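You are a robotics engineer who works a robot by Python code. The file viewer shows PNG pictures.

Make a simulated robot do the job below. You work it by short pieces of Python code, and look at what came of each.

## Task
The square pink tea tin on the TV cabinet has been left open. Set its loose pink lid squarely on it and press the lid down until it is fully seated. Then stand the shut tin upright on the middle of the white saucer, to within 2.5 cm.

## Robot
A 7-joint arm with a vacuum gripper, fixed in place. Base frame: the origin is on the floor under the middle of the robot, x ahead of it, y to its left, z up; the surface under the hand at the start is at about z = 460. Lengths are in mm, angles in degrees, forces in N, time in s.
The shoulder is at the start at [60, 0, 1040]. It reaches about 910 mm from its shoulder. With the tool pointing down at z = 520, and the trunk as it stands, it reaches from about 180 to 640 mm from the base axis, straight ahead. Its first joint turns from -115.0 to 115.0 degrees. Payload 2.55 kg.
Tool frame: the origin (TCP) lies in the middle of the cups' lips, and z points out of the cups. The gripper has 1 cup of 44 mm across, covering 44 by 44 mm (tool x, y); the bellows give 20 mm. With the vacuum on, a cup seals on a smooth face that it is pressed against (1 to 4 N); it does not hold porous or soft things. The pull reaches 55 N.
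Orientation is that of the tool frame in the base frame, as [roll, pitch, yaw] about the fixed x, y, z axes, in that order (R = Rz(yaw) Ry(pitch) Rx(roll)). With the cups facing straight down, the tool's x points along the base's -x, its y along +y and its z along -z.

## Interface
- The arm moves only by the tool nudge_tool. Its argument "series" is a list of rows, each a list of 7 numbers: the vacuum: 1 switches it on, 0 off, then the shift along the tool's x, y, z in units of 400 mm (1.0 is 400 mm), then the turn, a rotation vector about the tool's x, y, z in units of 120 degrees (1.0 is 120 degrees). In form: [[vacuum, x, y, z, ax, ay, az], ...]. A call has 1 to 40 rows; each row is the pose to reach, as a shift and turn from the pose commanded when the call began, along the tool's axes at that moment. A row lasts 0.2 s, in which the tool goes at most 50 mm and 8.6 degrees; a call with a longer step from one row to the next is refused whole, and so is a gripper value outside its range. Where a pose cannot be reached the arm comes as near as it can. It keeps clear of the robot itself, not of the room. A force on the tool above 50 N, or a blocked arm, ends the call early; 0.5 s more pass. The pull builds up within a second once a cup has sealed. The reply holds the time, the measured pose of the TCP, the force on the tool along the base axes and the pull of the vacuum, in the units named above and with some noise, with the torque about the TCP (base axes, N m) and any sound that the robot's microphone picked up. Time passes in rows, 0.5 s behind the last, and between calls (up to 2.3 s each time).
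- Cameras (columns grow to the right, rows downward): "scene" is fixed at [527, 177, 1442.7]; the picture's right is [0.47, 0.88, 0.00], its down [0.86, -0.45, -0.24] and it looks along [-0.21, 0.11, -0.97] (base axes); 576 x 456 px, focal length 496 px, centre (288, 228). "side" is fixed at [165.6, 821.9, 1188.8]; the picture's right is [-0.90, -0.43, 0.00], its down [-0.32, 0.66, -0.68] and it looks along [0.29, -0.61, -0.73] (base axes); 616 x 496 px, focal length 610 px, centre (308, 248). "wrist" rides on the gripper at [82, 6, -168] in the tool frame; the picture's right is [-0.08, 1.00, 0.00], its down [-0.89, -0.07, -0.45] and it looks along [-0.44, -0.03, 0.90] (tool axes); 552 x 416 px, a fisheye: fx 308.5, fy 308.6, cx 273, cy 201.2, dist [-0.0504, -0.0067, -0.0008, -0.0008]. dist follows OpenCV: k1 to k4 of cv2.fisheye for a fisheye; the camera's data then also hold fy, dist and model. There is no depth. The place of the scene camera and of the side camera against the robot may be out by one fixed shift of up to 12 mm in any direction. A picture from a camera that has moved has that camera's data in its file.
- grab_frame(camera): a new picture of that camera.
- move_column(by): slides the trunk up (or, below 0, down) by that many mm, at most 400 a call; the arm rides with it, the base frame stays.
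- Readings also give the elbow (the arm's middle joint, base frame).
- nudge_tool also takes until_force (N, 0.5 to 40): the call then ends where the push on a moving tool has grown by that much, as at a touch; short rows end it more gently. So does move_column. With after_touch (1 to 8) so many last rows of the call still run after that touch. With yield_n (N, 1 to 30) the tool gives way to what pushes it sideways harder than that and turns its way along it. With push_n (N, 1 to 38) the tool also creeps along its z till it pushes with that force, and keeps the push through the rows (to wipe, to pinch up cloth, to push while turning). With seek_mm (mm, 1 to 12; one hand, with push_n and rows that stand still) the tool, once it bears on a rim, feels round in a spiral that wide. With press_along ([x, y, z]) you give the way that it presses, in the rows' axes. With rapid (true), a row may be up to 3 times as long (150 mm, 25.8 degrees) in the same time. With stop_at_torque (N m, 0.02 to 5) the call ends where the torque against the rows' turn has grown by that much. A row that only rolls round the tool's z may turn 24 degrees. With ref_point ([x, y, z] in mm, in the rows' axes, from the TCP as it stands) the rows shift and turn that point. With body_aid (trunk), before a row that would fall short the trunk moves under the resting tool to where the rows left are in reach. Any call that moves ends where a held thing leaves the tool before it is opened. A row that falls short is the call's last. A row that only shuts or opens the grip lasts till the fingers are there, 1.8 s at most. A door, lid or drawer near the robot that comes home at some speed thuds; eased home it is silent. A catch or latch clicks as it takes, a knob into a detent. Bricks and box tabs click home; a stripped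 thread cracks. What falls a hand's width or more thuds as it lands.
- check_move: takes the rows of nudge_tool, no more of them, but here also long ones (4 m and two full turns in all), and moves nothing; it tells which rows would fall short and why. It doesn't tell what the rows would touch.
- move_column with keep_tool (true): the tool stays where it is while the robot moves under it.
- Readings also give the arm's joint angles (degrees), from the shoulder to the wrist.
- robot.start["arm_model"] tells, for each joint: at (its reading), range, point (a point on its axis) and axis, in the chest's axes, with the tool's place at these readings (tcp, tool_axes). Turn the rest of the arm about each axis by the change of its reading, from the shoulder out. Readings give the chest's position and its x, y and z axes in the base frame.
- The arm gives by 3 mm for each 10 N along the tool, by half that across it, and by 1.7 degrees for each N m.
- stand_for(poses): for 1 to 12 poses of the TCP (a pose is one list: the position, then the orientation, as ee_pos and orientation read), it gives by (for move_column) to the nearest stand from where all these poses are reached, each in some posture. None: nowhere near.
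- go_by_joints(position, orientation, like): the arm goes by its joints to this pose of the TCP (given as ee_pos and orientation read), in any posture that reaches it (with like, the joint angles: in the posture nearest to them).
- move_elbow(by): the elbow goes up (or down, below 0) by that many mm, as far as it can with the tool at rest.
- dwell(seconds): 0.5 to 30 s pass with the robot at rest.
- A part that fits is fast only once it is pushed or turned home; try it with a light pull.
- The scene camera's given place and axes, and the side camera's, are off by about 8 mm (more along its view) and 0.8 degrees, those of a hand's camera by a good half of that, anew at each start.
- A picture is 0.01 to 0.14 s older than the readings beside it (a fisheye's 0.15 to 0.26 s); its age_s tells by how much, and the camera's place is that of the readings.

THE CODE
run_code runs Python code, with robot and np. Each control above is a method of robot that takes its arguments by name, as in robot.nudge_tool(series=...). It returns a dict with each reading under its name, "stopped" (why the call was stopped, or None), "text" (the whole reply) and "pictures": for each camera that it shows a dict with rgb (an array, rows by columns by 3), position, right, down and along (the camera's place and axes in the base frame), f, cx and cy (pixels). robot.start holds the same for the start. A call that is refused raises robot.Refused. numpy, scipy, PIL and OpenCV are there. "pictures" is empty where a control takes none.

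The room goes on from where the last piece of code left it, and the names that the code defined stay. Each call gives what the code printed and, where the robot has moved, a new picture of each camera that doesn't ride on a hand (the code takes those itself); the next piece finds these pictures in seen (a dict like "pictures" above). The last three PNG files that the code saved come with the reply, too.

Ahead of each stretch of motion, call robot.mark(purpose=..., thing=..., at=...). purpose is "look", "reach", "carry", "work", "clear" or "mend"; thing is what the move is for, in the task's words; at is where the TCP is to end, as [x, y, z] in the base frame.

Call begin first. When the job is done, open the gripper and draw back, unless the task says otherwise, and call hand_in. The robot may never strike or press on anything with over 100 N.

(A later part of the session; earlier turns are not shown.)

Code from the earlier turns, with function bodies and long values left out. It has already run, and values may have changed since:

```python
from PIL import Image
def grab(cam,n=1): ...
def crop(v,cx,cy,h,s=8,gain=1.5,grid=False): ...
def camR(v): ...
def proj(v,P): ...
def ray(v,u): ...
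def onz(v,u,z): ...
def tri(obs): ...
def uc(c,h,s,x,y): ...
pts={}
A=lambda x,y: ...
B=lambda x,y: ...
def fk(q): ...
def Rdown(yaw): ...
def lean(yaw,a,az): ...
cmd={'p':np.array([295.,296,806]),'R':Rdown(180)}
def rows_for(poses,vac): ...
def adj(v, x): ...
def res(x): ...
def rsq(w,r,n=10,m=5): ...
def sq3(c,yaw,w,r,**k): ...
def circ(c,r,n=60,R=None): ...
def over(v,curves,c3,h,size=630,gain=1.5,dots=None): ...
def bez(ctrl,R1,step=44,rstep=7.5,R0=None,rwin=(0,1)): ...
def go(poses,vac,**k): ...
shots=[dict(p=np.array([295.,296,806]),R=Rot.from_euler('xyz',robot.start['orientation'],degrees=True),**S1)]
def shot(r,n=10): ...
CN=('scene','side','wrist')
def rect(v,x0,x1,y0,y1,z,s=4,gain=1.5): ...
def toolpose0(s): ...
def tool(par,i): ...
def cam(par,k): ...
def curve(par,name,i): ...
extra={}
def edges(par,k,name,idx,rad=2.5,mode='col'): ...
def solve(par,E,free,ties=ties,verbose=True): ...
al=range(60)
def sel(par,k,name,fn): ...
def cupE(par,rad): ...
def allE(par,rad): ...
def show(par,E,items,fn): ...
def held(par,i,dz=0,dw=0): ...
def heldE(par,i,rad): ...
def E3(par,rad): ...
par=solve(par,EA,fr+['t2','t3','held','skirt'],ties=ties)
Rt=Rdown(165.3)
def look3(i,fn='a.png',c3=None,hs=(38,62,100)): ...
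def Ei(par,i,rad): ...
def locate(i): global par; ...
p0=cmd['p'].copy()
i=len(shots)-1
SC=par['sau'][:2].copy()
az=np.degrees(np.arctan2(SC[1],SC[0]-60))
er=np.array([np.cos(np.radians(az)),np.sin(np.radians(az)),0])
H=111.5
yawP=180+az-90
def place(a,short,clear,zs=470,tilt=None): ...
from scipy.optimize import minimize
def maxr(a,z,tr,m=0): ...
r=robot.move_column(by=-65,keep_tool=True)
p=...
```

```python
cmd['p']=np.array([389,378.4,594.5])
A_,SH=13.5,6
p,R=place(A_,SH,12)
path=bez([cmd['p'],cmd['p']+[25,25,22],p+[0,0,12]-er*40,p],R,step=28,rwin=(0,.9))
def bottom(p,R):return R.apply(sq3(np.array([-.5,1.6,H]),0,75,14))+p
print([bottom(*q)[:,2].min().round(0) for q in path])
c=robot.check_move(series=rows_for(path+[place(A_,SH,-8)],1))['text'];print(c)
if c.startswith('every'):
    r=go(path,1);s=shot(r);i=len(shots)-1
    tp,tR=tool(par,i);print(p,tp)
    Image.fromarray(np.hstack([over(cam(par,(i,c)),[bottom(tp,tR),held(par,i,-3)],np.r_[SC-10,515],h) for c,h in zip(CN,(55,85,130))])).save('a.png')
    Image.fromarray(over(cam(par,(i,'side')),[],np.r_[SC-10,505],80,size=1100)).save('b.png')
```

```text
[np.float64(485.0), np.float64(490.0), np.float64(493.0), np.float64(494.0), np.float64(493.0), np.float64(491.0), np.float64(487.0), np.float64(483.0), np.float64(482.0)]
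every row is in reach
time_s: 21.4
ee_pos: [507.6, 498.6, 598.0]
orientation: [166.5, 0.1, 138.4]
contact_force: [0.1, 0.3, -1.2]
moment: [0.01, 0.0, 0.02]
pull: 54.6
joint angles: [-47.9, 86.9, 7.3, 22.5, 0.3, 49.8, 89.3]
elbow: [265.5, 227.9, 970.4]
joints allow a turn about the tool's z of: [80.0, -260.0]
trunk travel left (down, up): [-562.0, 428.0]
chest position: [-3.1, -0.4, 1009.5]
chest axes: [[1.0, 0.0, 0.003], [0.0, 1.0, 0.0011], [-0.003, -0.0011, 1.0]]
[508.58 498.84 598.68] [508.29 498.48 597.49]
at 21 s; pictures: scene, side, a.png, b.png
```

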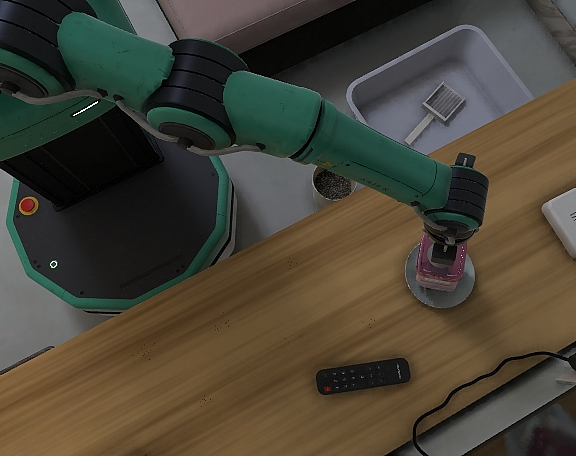

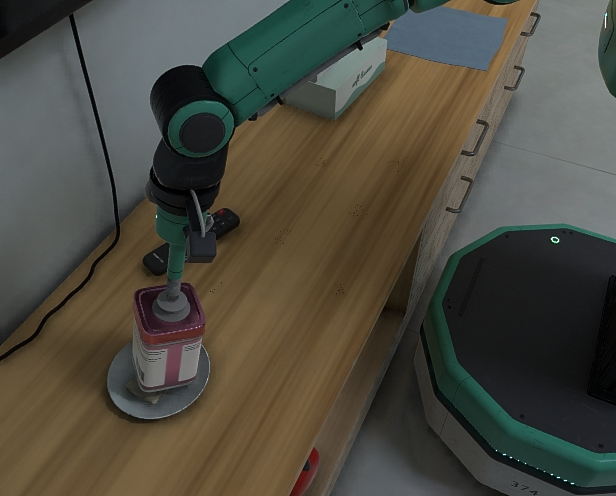

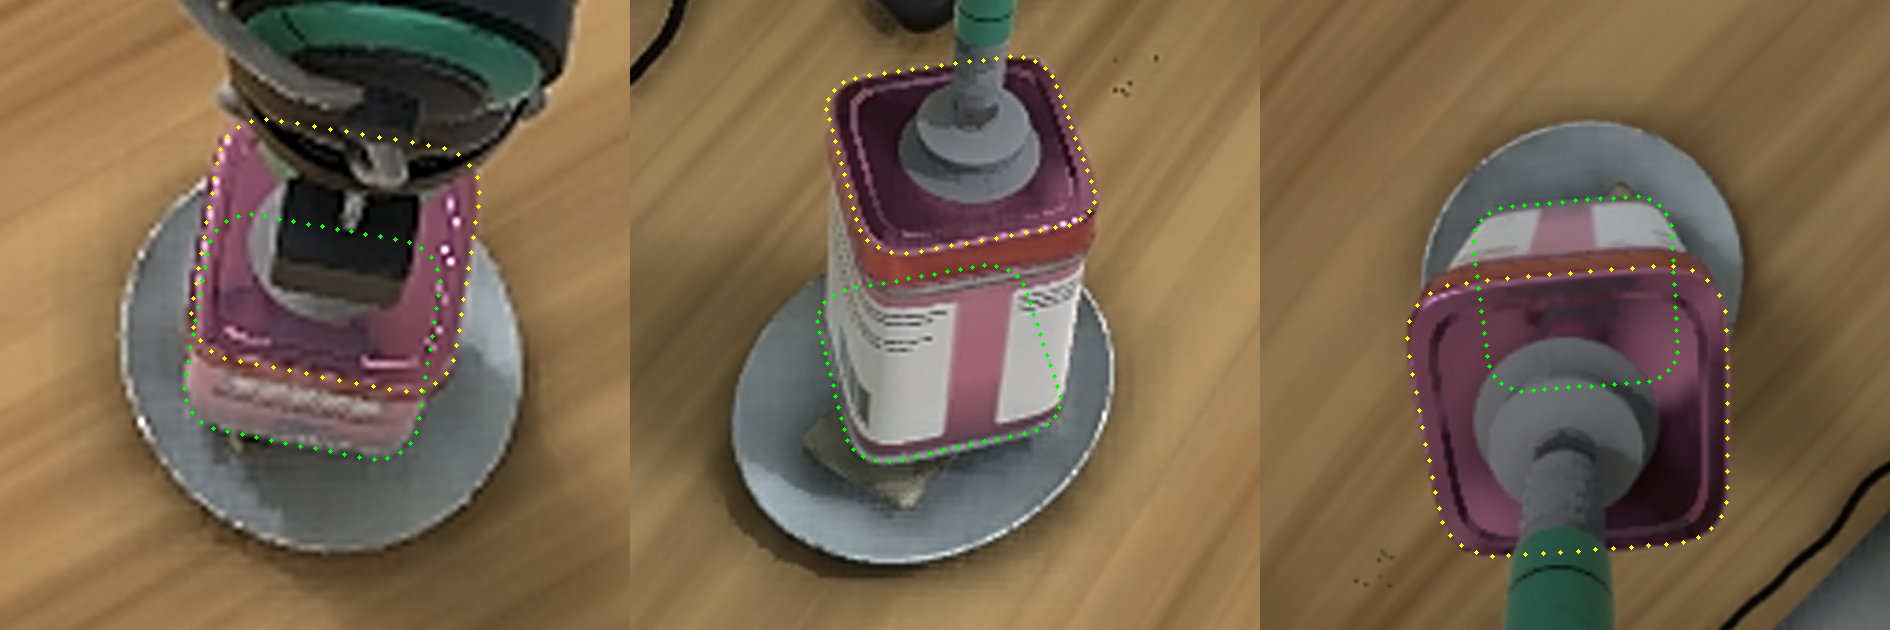

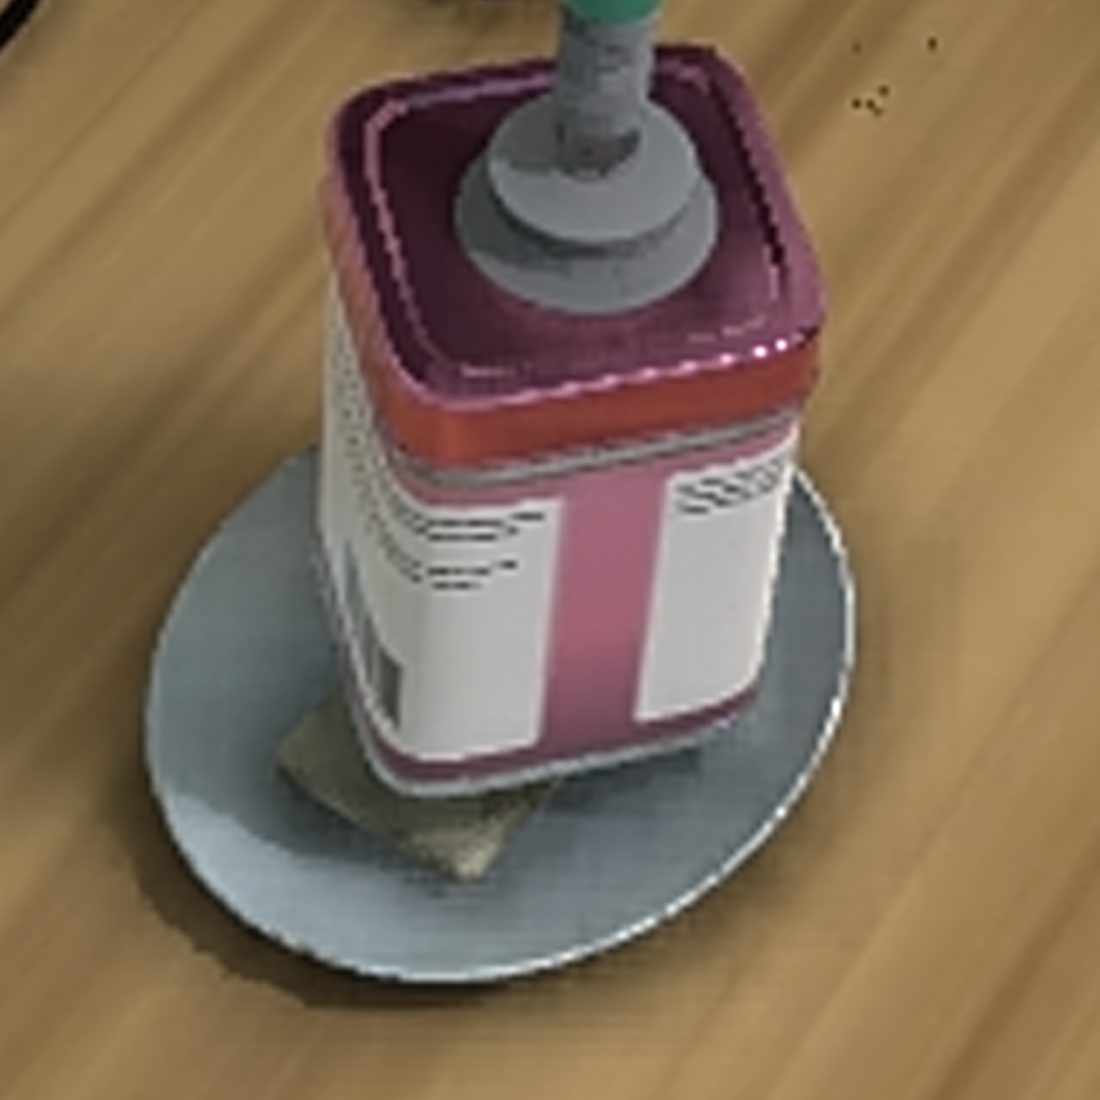

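```python
SH=3
path=[place(A_,4.5,8),place(A_,SH,5)]+[place(A_,SH,c) for c in np.arange(3.5,-8.1,-1.5)]
c=robot.check_move(series=rows_for(path,1))['text'];print(c)
if c.startswith('every'):
    robot.mark(purpose='carry',thing='shut tea tin',at=[float(x) for x in place(A_,SH,0)[0].round(0)])
    r=go(path,1,until_force=2);s=shot(r);i=len(shots)-1
    tp,tR=tool(par,i);print([q[0][2].round(1) for q in path],tp,bottom(tp,tR)[:,2].min())
    Image.fromarray(np.hstack([over(cam(par,(i,c)),[bottom(tp,tR),held(par,i,-3),curve(par,'sau',i)],np.r_[SC-10,515],h) for c,h in zip(CN,(55,85,130))])).save('a.png')
    Image.fromarray(over(cam(par,(i,'side')),[],np.r_[SC-10,505],80,size=1100)).save('b.png')
```

```text
every row is in reach
time_s: 23.5
ee_pos: [509.4, 501.2, 587.0]
orientation: [166.5, 0.1, 138.4]
contact_force: [0.1, -0.6, 0.0]
moment: [-0.01, 0.02, 0.0]
pull: 55.6
joint angles: [-47.9, 94.6, 0.8, 18.6, 0.3, 52.6, 89.4]
elbow: [268.5, 230.1, 947.1]
joints allow a turn about the tool's z of: [80.0, -260.0]
trunk travel left (down, up): [-562.0, 428.0]
chest position: [-3.2, -0.5, 1009.5]
chest axes: [[1.0, 0.0, 0.0032], [0.0, 1.0, 0.0012], [-0.0032, -0.0012, 1.0]]
stopped in row 8: the force on the tool changed by as much as was asked; the commanded pose now lies on the row's line, as far along as the tool got
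[np.float64(594.7), np.float64(591.7), np.float64(590.2), np.float64(588.7), np.float64(587.2), np.float64(585.7), np.float64(584.2), np.float64(582.7), np.float64(581.2), np.float64(579.7)] [509.15 501.42 587.83] 470.9990114734773
at 24 s; pictures: scene, side, a.png, b.png
```

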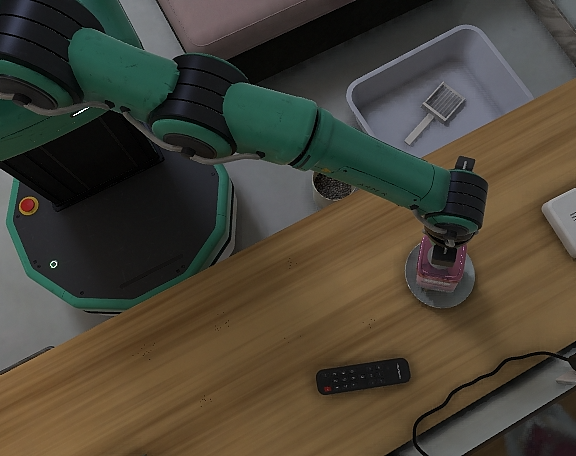

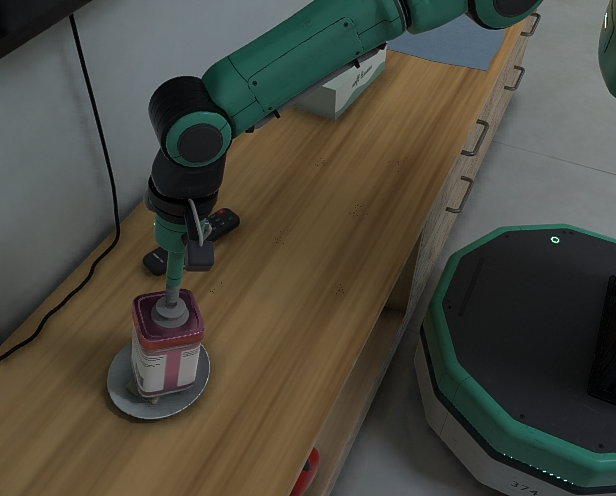

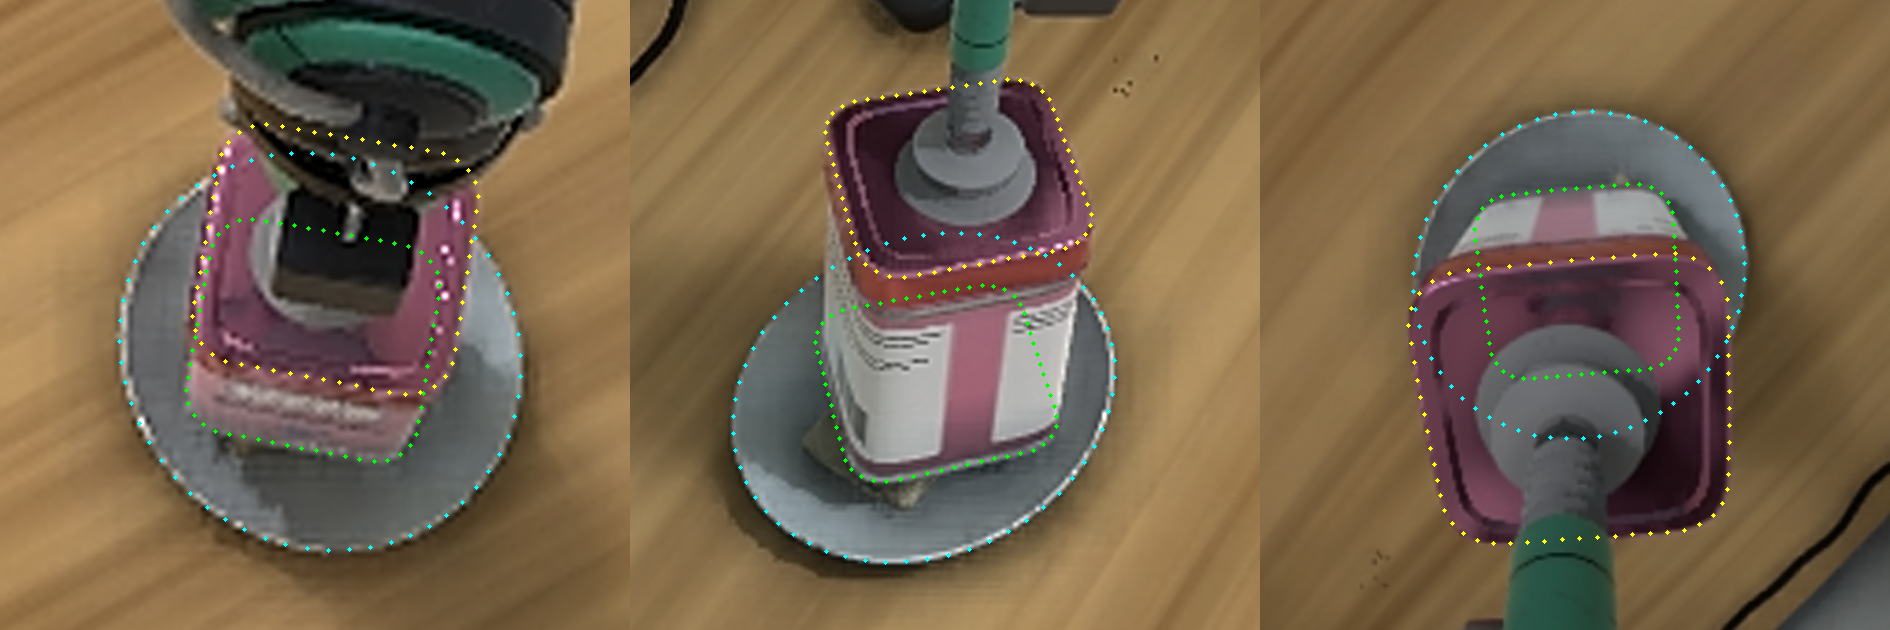

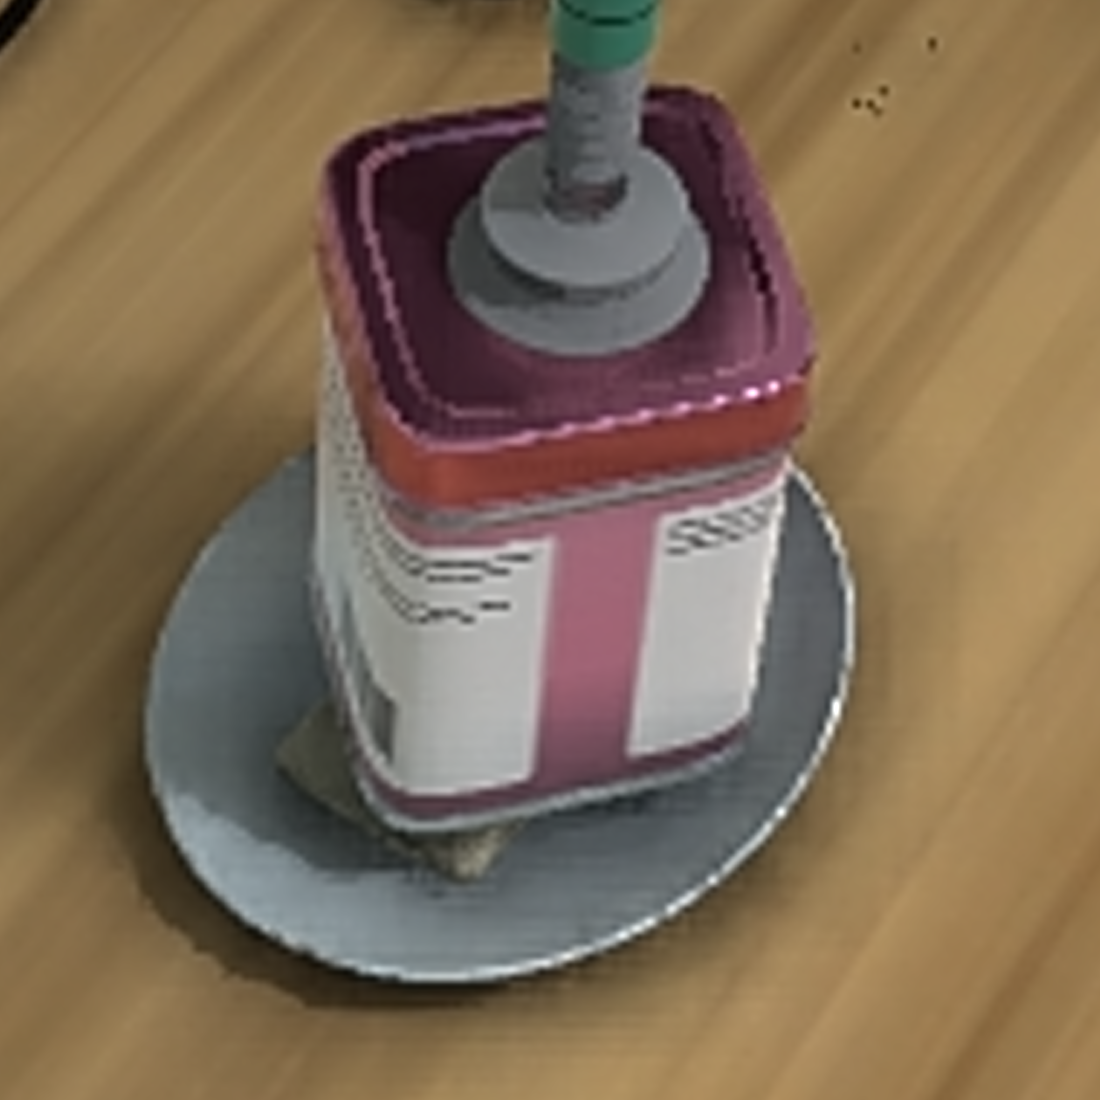

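```python
pz,Rp=place(A_,SH,0);cmd['p']=np.r_[pz[:2],587.5];cmd['R']=Rp
p1=cmd['p']-[0,0,1.5]
def roll(p1,n=6,a1=20,d=26):
    e=lambda a:er*np.cos(np.radians(a))+np.array([0,0,np.sin(np.radians(a))])
    L0=p1-22*e(A_);out=[]
    for u in np.arange(1,n+1)/n:
        a=A_+(a1-A_)*u;out.append((L0+er*d*u+22*e(a),lean(yawP,a,az)))
    return out
print(robot.check_move(series=rows_for([(p1,Rp)]+roll(p1),0))['text'])
robot.mark(purpose='carry',thing='shut tea tin',at=[float(x) for x in roll(p1)[-1][0].round(0)])
r=go([(p1,Rp)]*3,[1,0,0]);s=shot(r);i=len(shots)-1
tp,tR=tool(par,i)
Image.fromarray(np.hstack([over(cam(par,(i,c)),[bottom(tp,tR),held(par,i,-3),curve(par,'sau',i)],np.r_[SC-10,515],h) for c,h in zip(CN,(55,85,130))])).save('a.png')
Image.fromarray(over(cam(par,(i,'side')),[],np.r_[SC-10,505],80,size=1100)).save('b.png')
```

```text
every row is in reach
time_s: 24.6
ee_pos: [512.2, 504.4, 583.4]
orientation: [166.6, -0.5, 138.4]
contact_force: [-0.2, 0.0, 1.7]
mean force: [0.04, -0.13, 2.25]
moment: [-0.04, 0.02, 0.01]
pull: 0.0
joint angles: [-47.8, 94.2, 1.3, 18.8, 0.9, 52.2, 89.0]
elbow: [267.3, 230.0, 950.1]
joints allow a turn about the tool's z of: [80.0, -260.0]
trunk travel left (down, up): [-562.0, 428.0]
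chest position: [1.3, 2.9, 1010.3]
chest axes: [[1.0, 0.0, -0.0008], [0.0, 1.0, -0.0028], [0.0008, 0.0028, 1.0]]
at 25 s; pictures: scene, side, a.png, b.png
```

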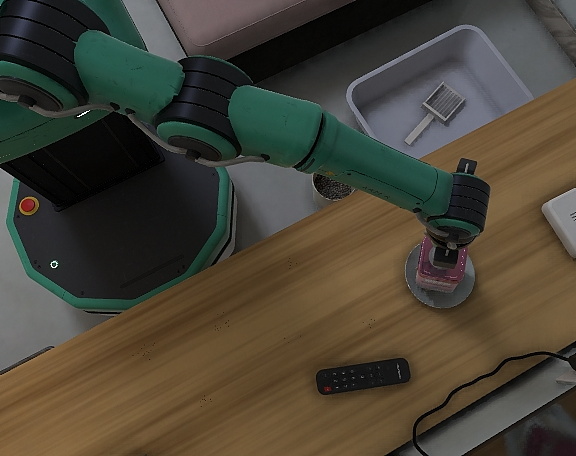

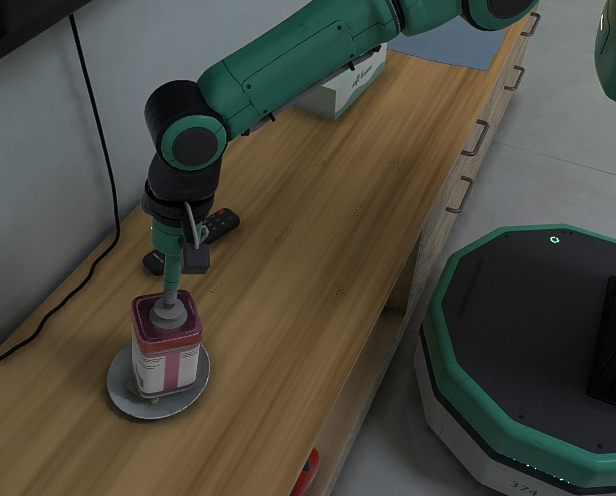

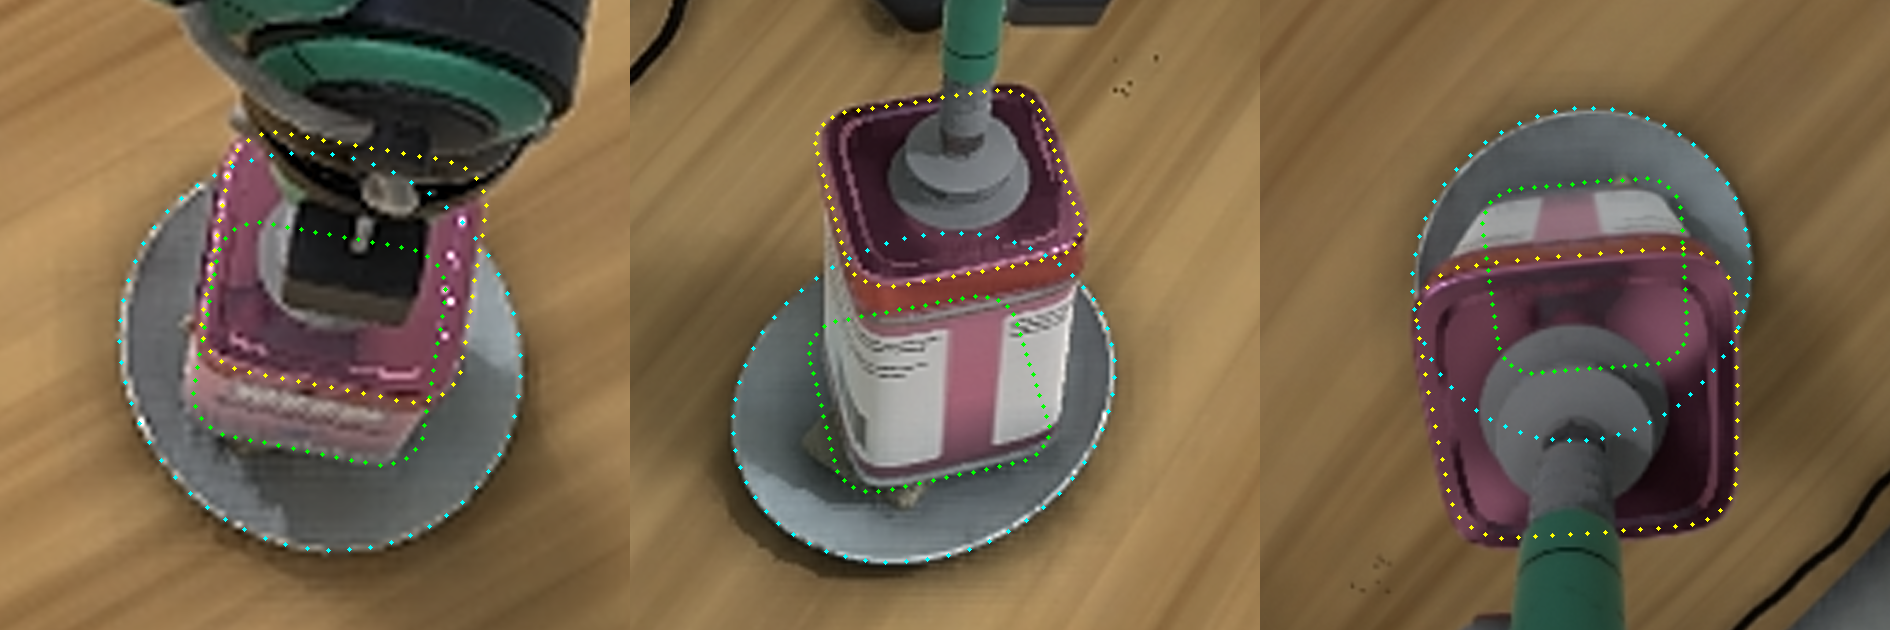

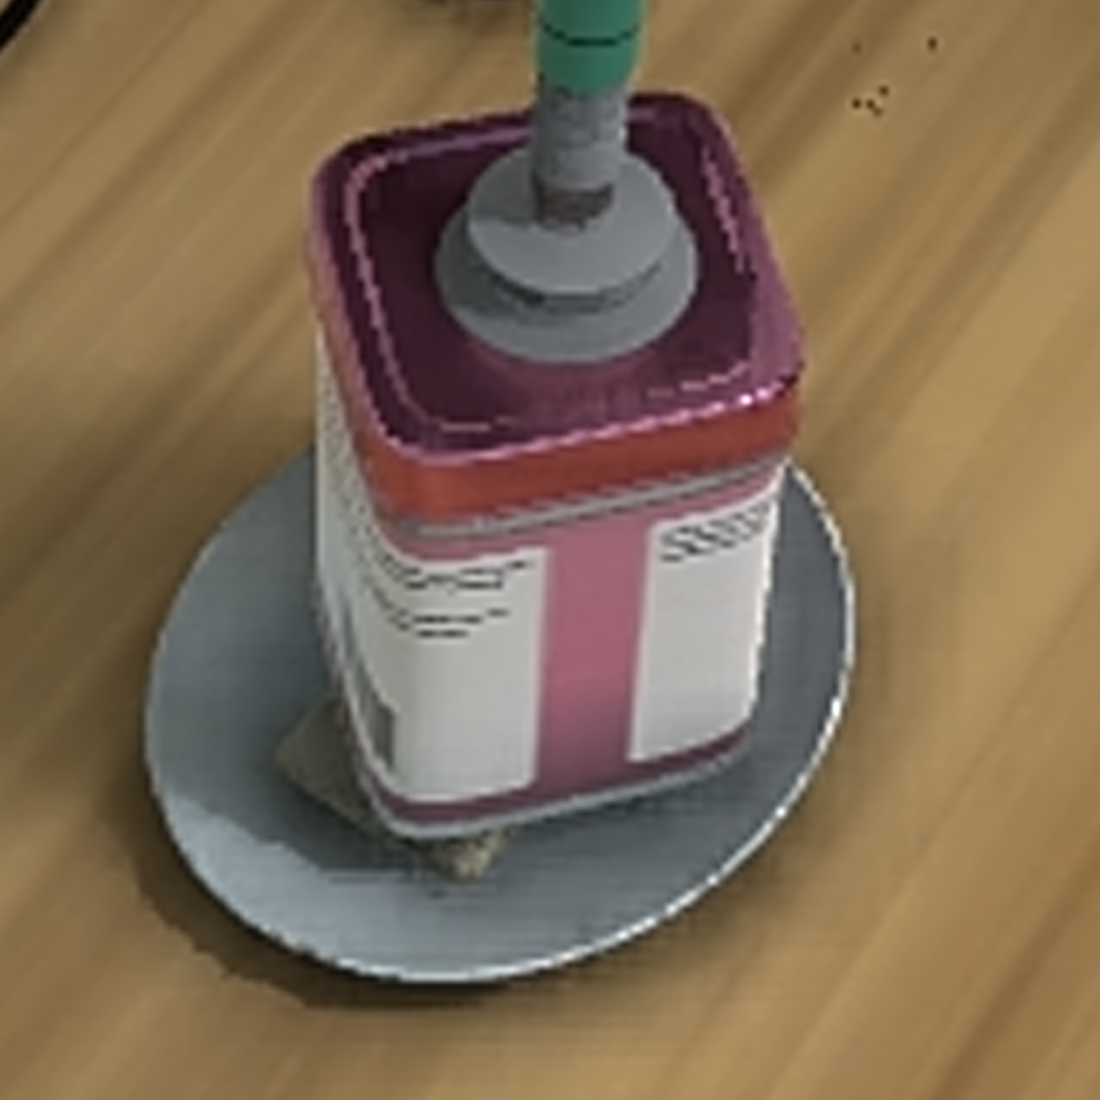

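```python
path=roll(p1,n=6,a1=19.5,d=23)
c=robot.check_move(series=rows_for(path,0))['text'];print(c)
if c.startswith('every'):
    r=go(path,0);s=shot(r);i=len(shots)-1
    cT=np.r_[SC-3*er[:2],470]
    Image.fromarray(np.hstack([over(cam(par,(i,c)),[sq3(cT,az,75,14),sq3(cT+[0,0,114],az,75,14),curve(par,'sau',i)],np.r_[SC-5,515],h) for c,h in zip(CN,(55,85,130))])).save('a.png')
    Image.fromarray(over(cam(par,(i,'side')),[],np.r_[SC-10,505],80,size=1100)).save('b.png')
```

```text
every row is in reach
time_s: 26.3
ee_pos: [527.7, 521.1, 584.9]
orientation: [160.7, -0.2, 138.4]
contact_force: [-0.3, 1.5, 1.5]
moment: [-0.05, 0.06, -0.02]
pull: 0.0
joint angles: [-47.9, 90.6, 0.9, 27.1, 0.6, 41.9, 89.2]
elbow: [268.0, 230.8, 961.7]
joints allow a turn about the tool's z of: [80.0, -260.0]
trunk travel left (down, up): [-562.0, 428.0]
chest position: [0.5, 2.2, 1004.2]
chest axes: [[1.0, 0.0, -0.0009], [0.0, 1.0, -0.0029], [0.0009, 0.0029, 1.0]]
at 26 s; pictures: scene, side, a.png, b.png
```

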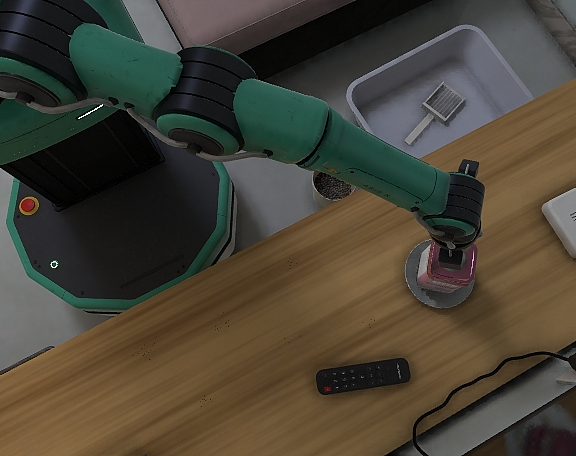

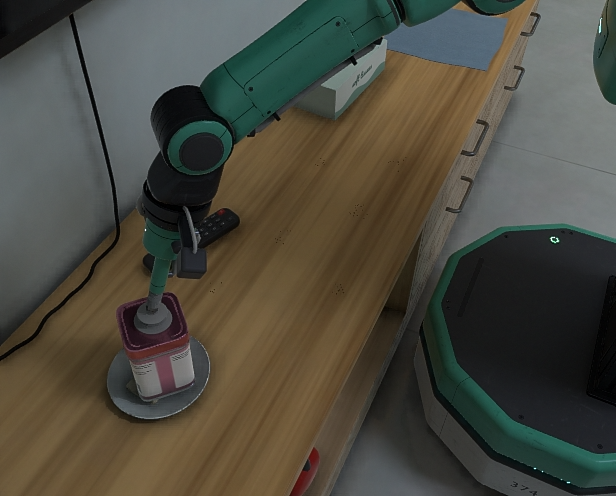

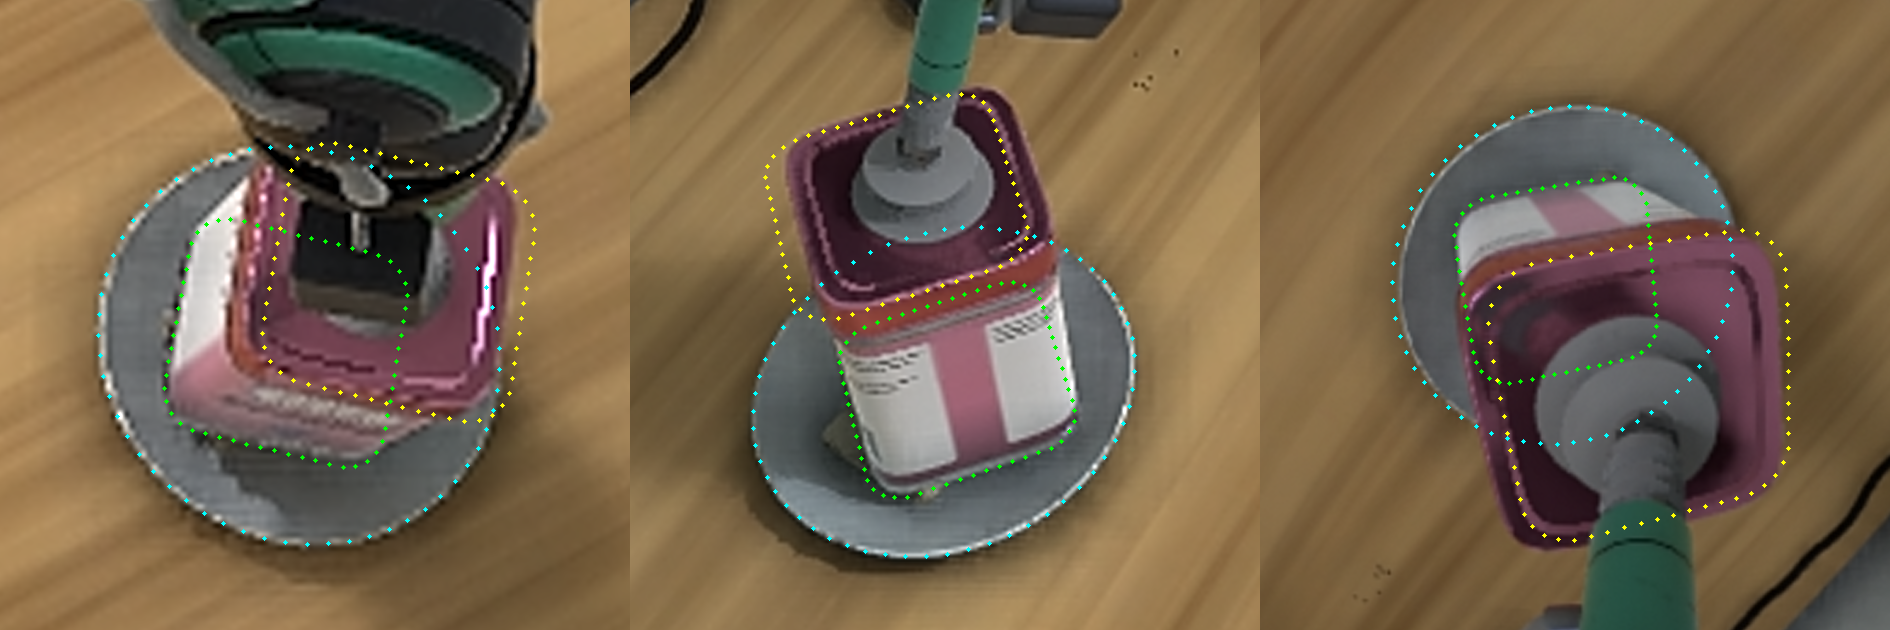

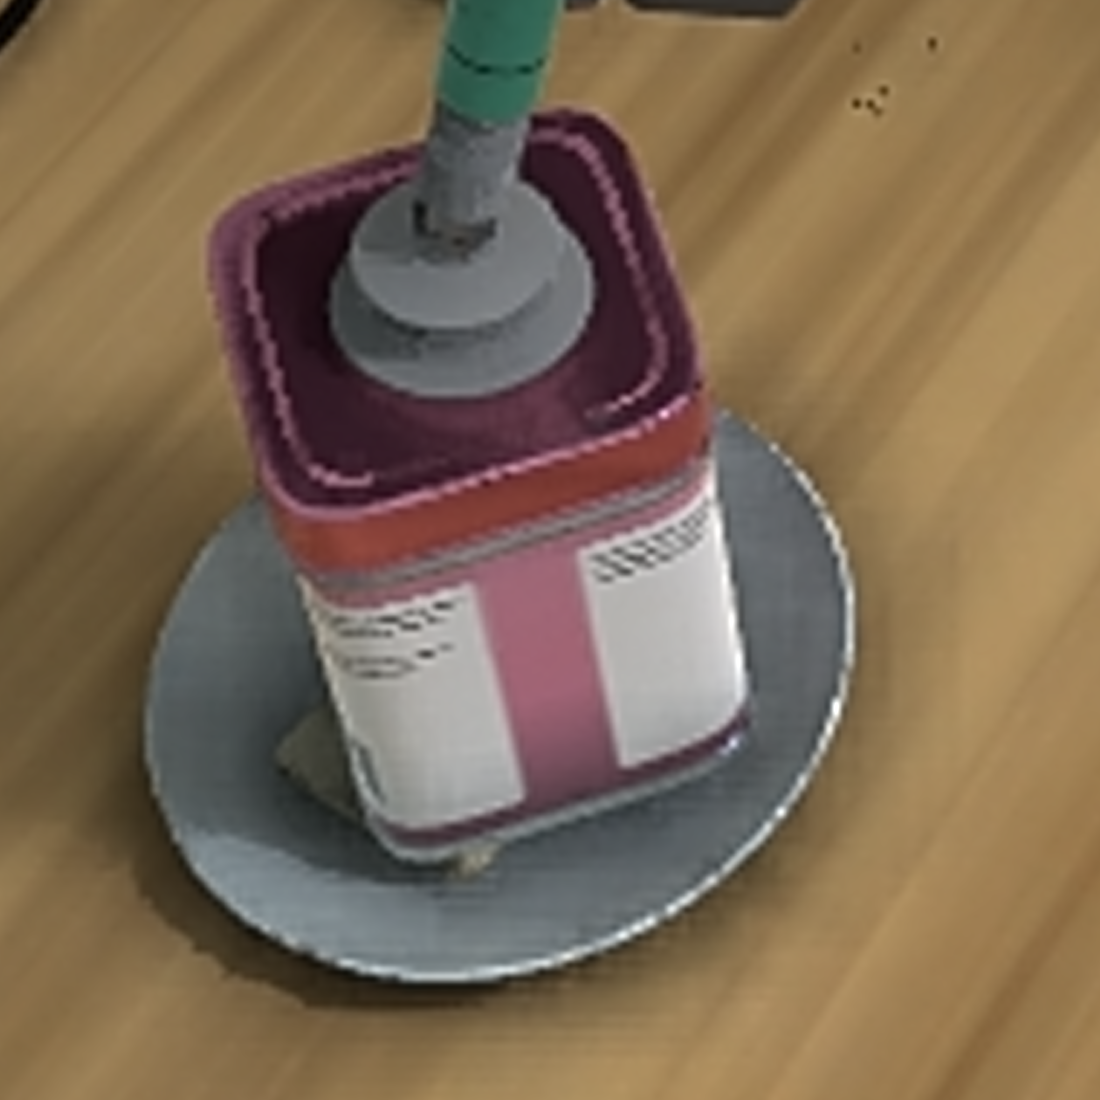

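```python
p0=cmd['p'].copy();Ra=lean(yawP,20.5,az);Z=np.array([0,0,1.])
pa=p0+er*4+Z*6;pe=p0-er*85+Z*90
path=[(p0+er*3+Z*.3,lean(yawP,20.2,az)),(p0+er*4.5+Z*2,Ra),(pa,Ra)]+bez([pa,pa+Z*40-er*8,pe],lean(yawP,16,az),R0=Ra,step=35)
c=robot.check_move(series=rows_for(path,0))['text'];print(c)
if c.startswith('every'):
    robot.mark(purpose='clear',thing='shut tea tin',at=[float(x) for x in pe.round(0)])
    r=go(path,0);s=shot(r,16);i=len(shots)-1
    Image.fromarray(np.hstack([over(cam(par,(i,c)),[sq3(cT,az,75,14),sq3(cT+[0,0,114],az,75,14),curve(par,'sau',i)],np.r_[SC-5,515],h) for c,h in zip(CN,(55,85,100))])).save('a.png')
    Image.fromarray(over(cam(par,(i,'side')),[],np.r_[SC,505],80,size=1100)).save('b.png')
    Image.fromarray(over(cam(par,(i,'wrist')),[],np.r_[SC,525],90,size=1100)).save('c.png')
```

```text
every row is in reach
time_s: 29.2
ee_pos: [468.5, 453.8, 677.4]
orientation: [164.2, -0.1, 138.3]
contact_force: [0.1, 0.3, -0.4]
moment: [0.01, 0.01, -0.01]
pull: 0.1
joint angles: [-47.7, 49.6, 19.2, 64.1, 0.8, 31.1, 88.9]
elbow: [245.1, 206.5, 1132.9]
joints allow a turn about the tool's z of: [80.0, -260.0]
trunk travel left (down, up): [-562.0, 428.0]
chest position: [0.3, 1.9, 1004.2]
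chest axes: [[1.0, 0.0, -0.0007], [0.0, 1.0, -0.0027], [0.0007, 0.0027, 1.0]]
at 29 s; pictures: scene, side, a.png, b.png, c.png
```

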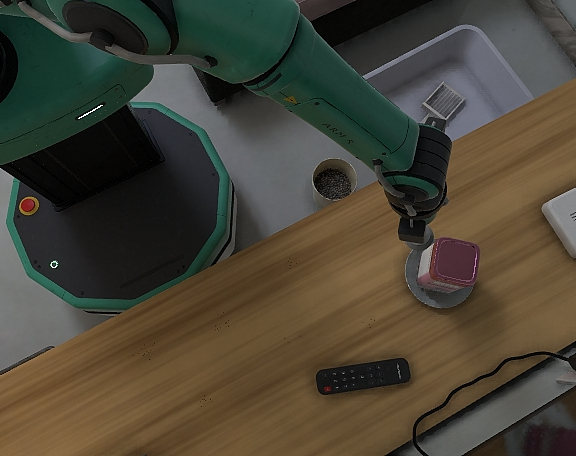

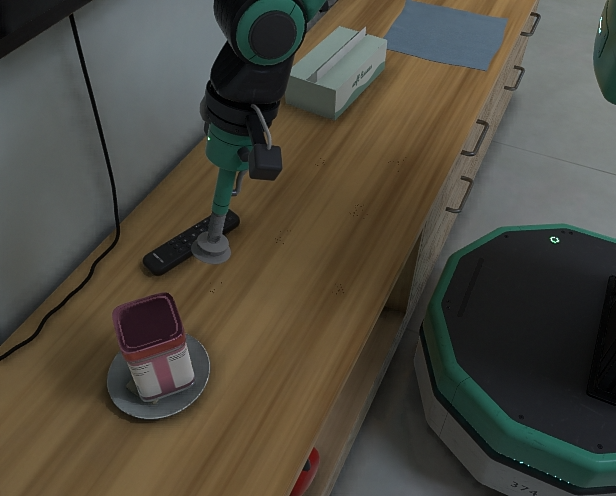

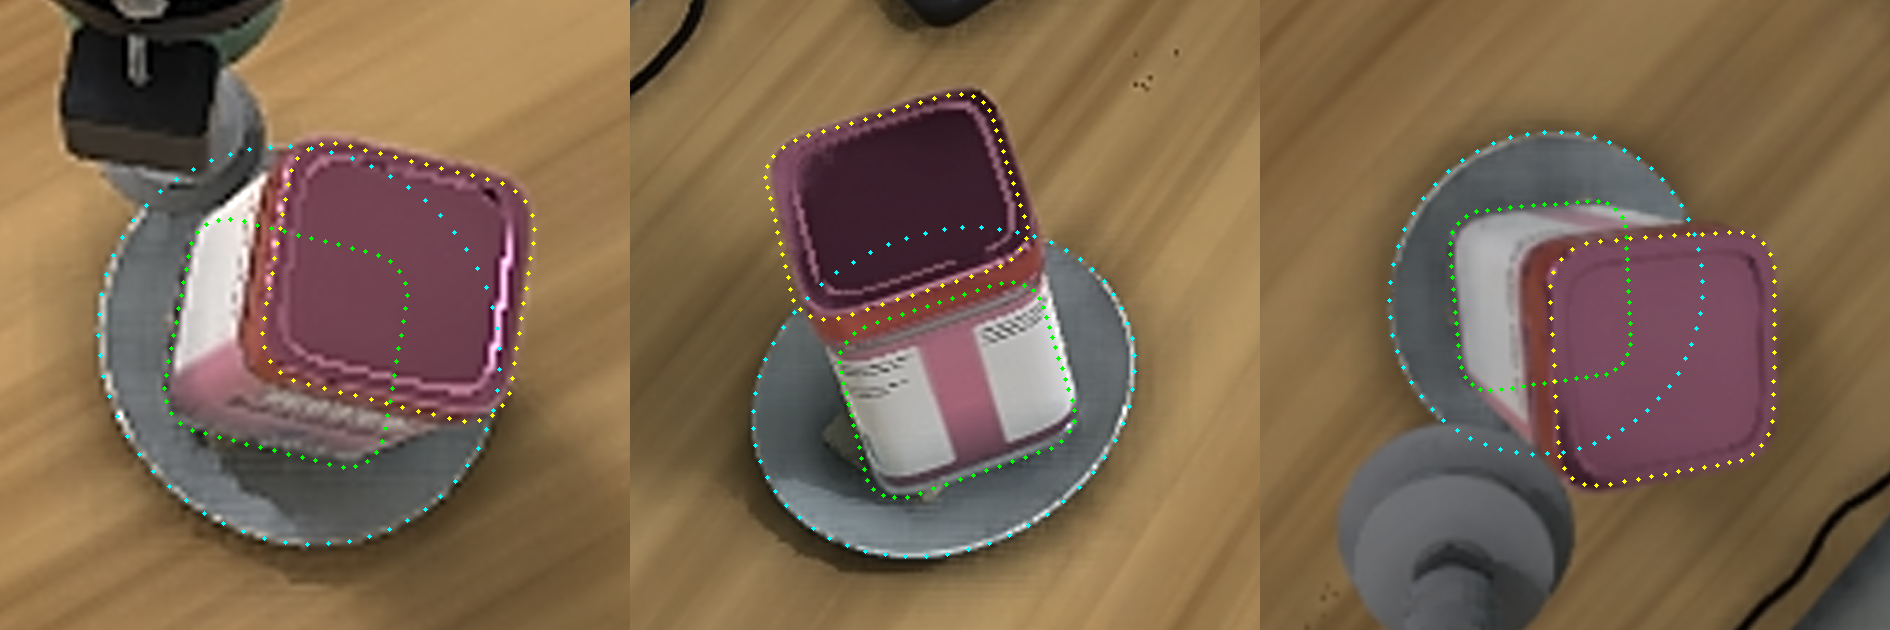

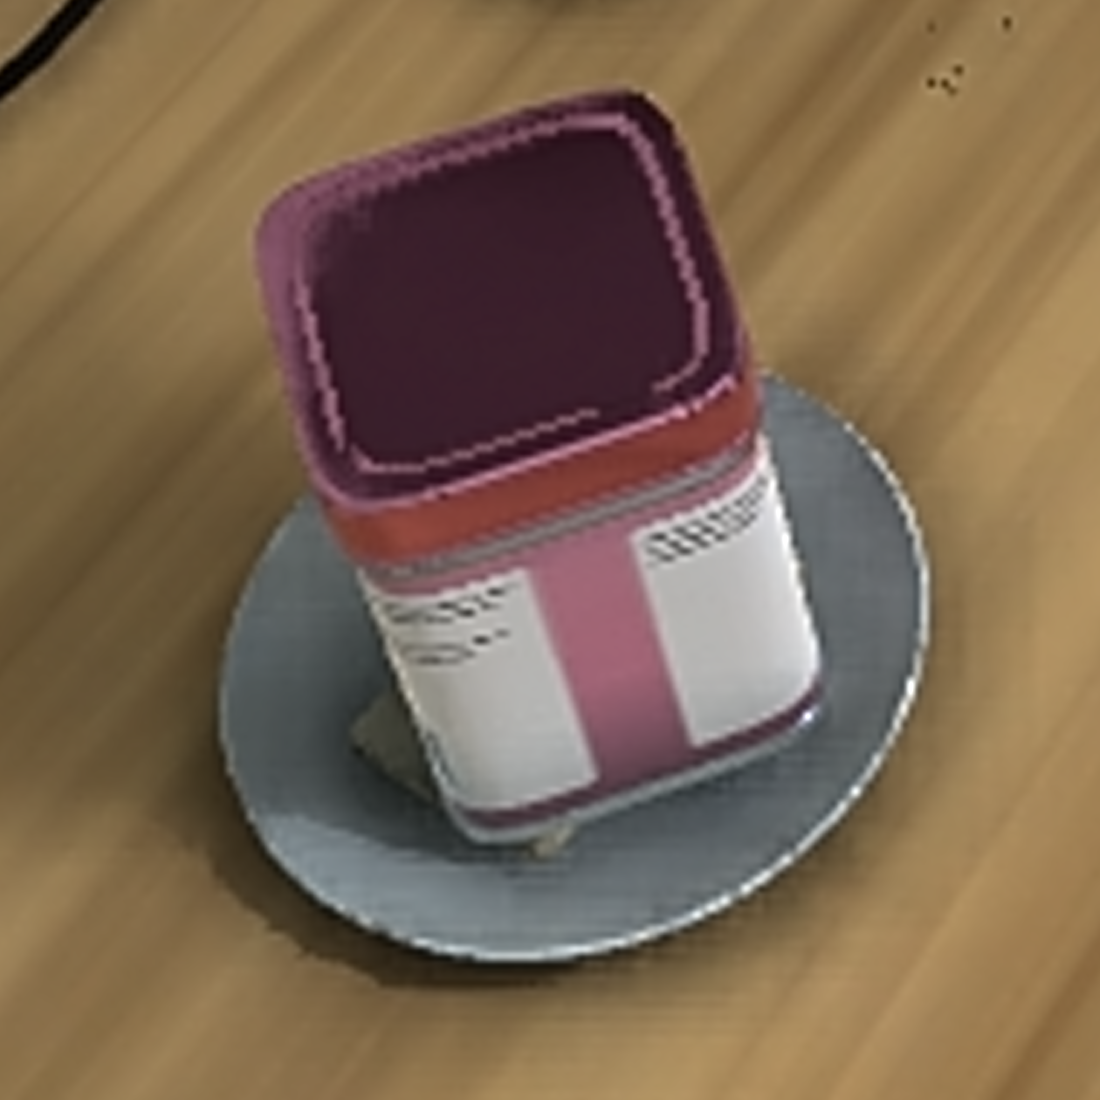

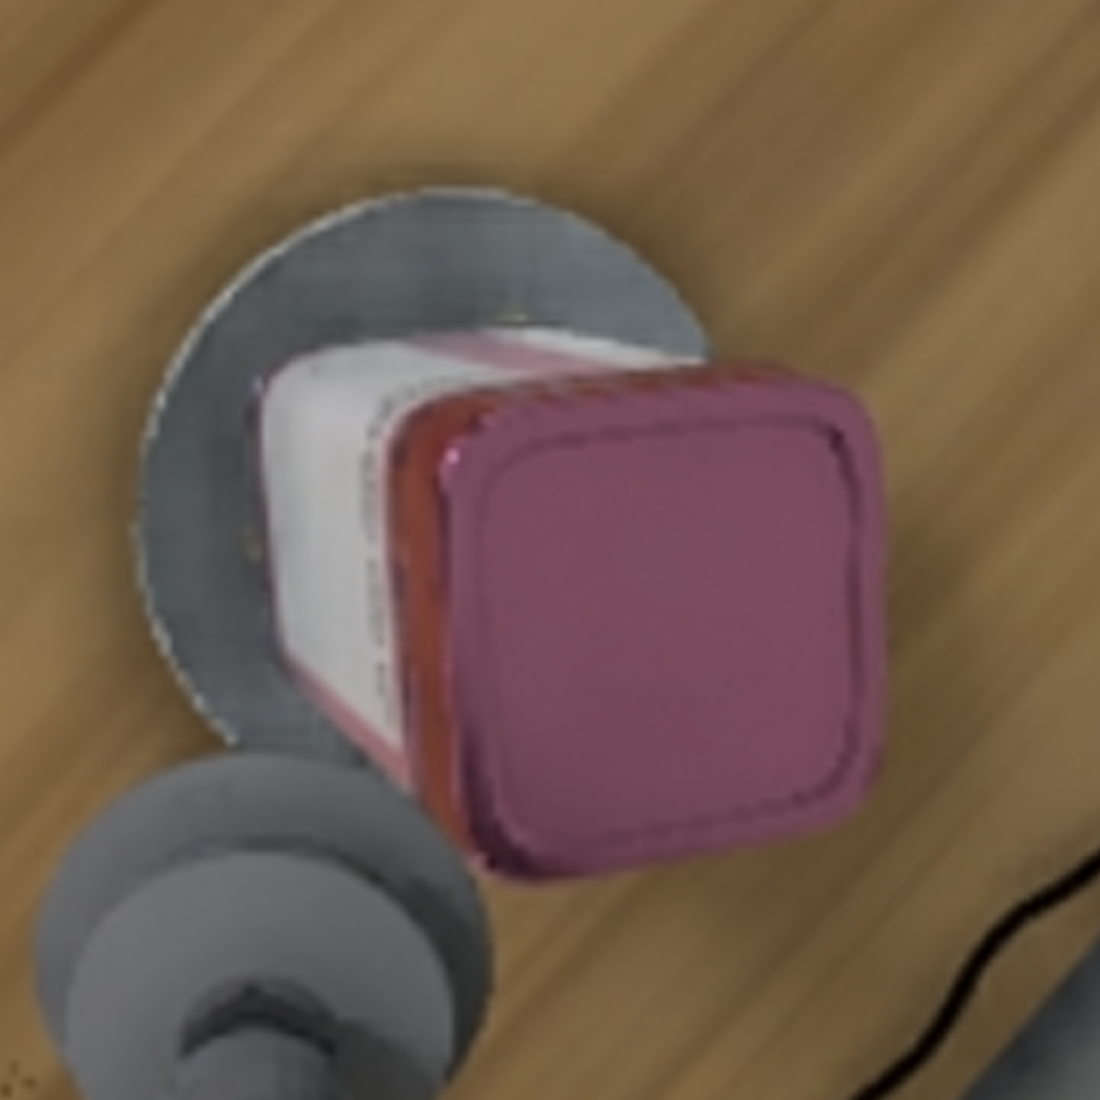

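```python
par['fin']=np.array([cT[0]-1,cT[1]-1,585.5,az]);extra['fin']=lambda par,i:sq3(par['fin'][:3],par['fin'][3],75.3,14)
def Ef(rad):return [edges(par,(i,c),'fin',al,rad,'wood') for c in CN]
par=solve(par,Ef(2.5),['fin'],ties=[],verbose=False);par=solve(par,Ef(1.8),['fin'],ties=[])
f=par['fin'];print('offset from saucer middle',f[:2]-SC,np.linalg.norm(f[:2]-SC))
Image.fromarray(np.hstack([over(cam(par,(i,c)),[sq3(f[:3]-[0,0,113.5],f[3],73.5,14),curve(par,'fin',i),curve(par,'sau',i),np.array([tri(list(zip([cam(par,(0,c)) for c in CN],pts[k])))[0] for k in('s1','s2','s3','s4')])],np.r_[SC-5,515],h) for c,h in zip(CN,(50,75,80))])).save('a.png')
Image.fromarray(np.hstack([np.clip(np.abs(shots[0][c]['rgbf']-s[c]['rgbf'])*3,0,255).astype(np.uint8)[:456] for c in CN[:2]])).save('b.png')
```

```text
(12, 'scene') fin 57 0.18 0.32
(12, 'side') fin 59 -0.03 0.53
(12, 'wrist') fin 59 -0.17 0.58
fin [528.   520.97 587.98  49.15] +- [0.14 0.1  0.24 0.31]
offset from saucer middle [-4.11 -3.25] 5.240245520631752
at 29 s; pictures: a.png, b.png
```

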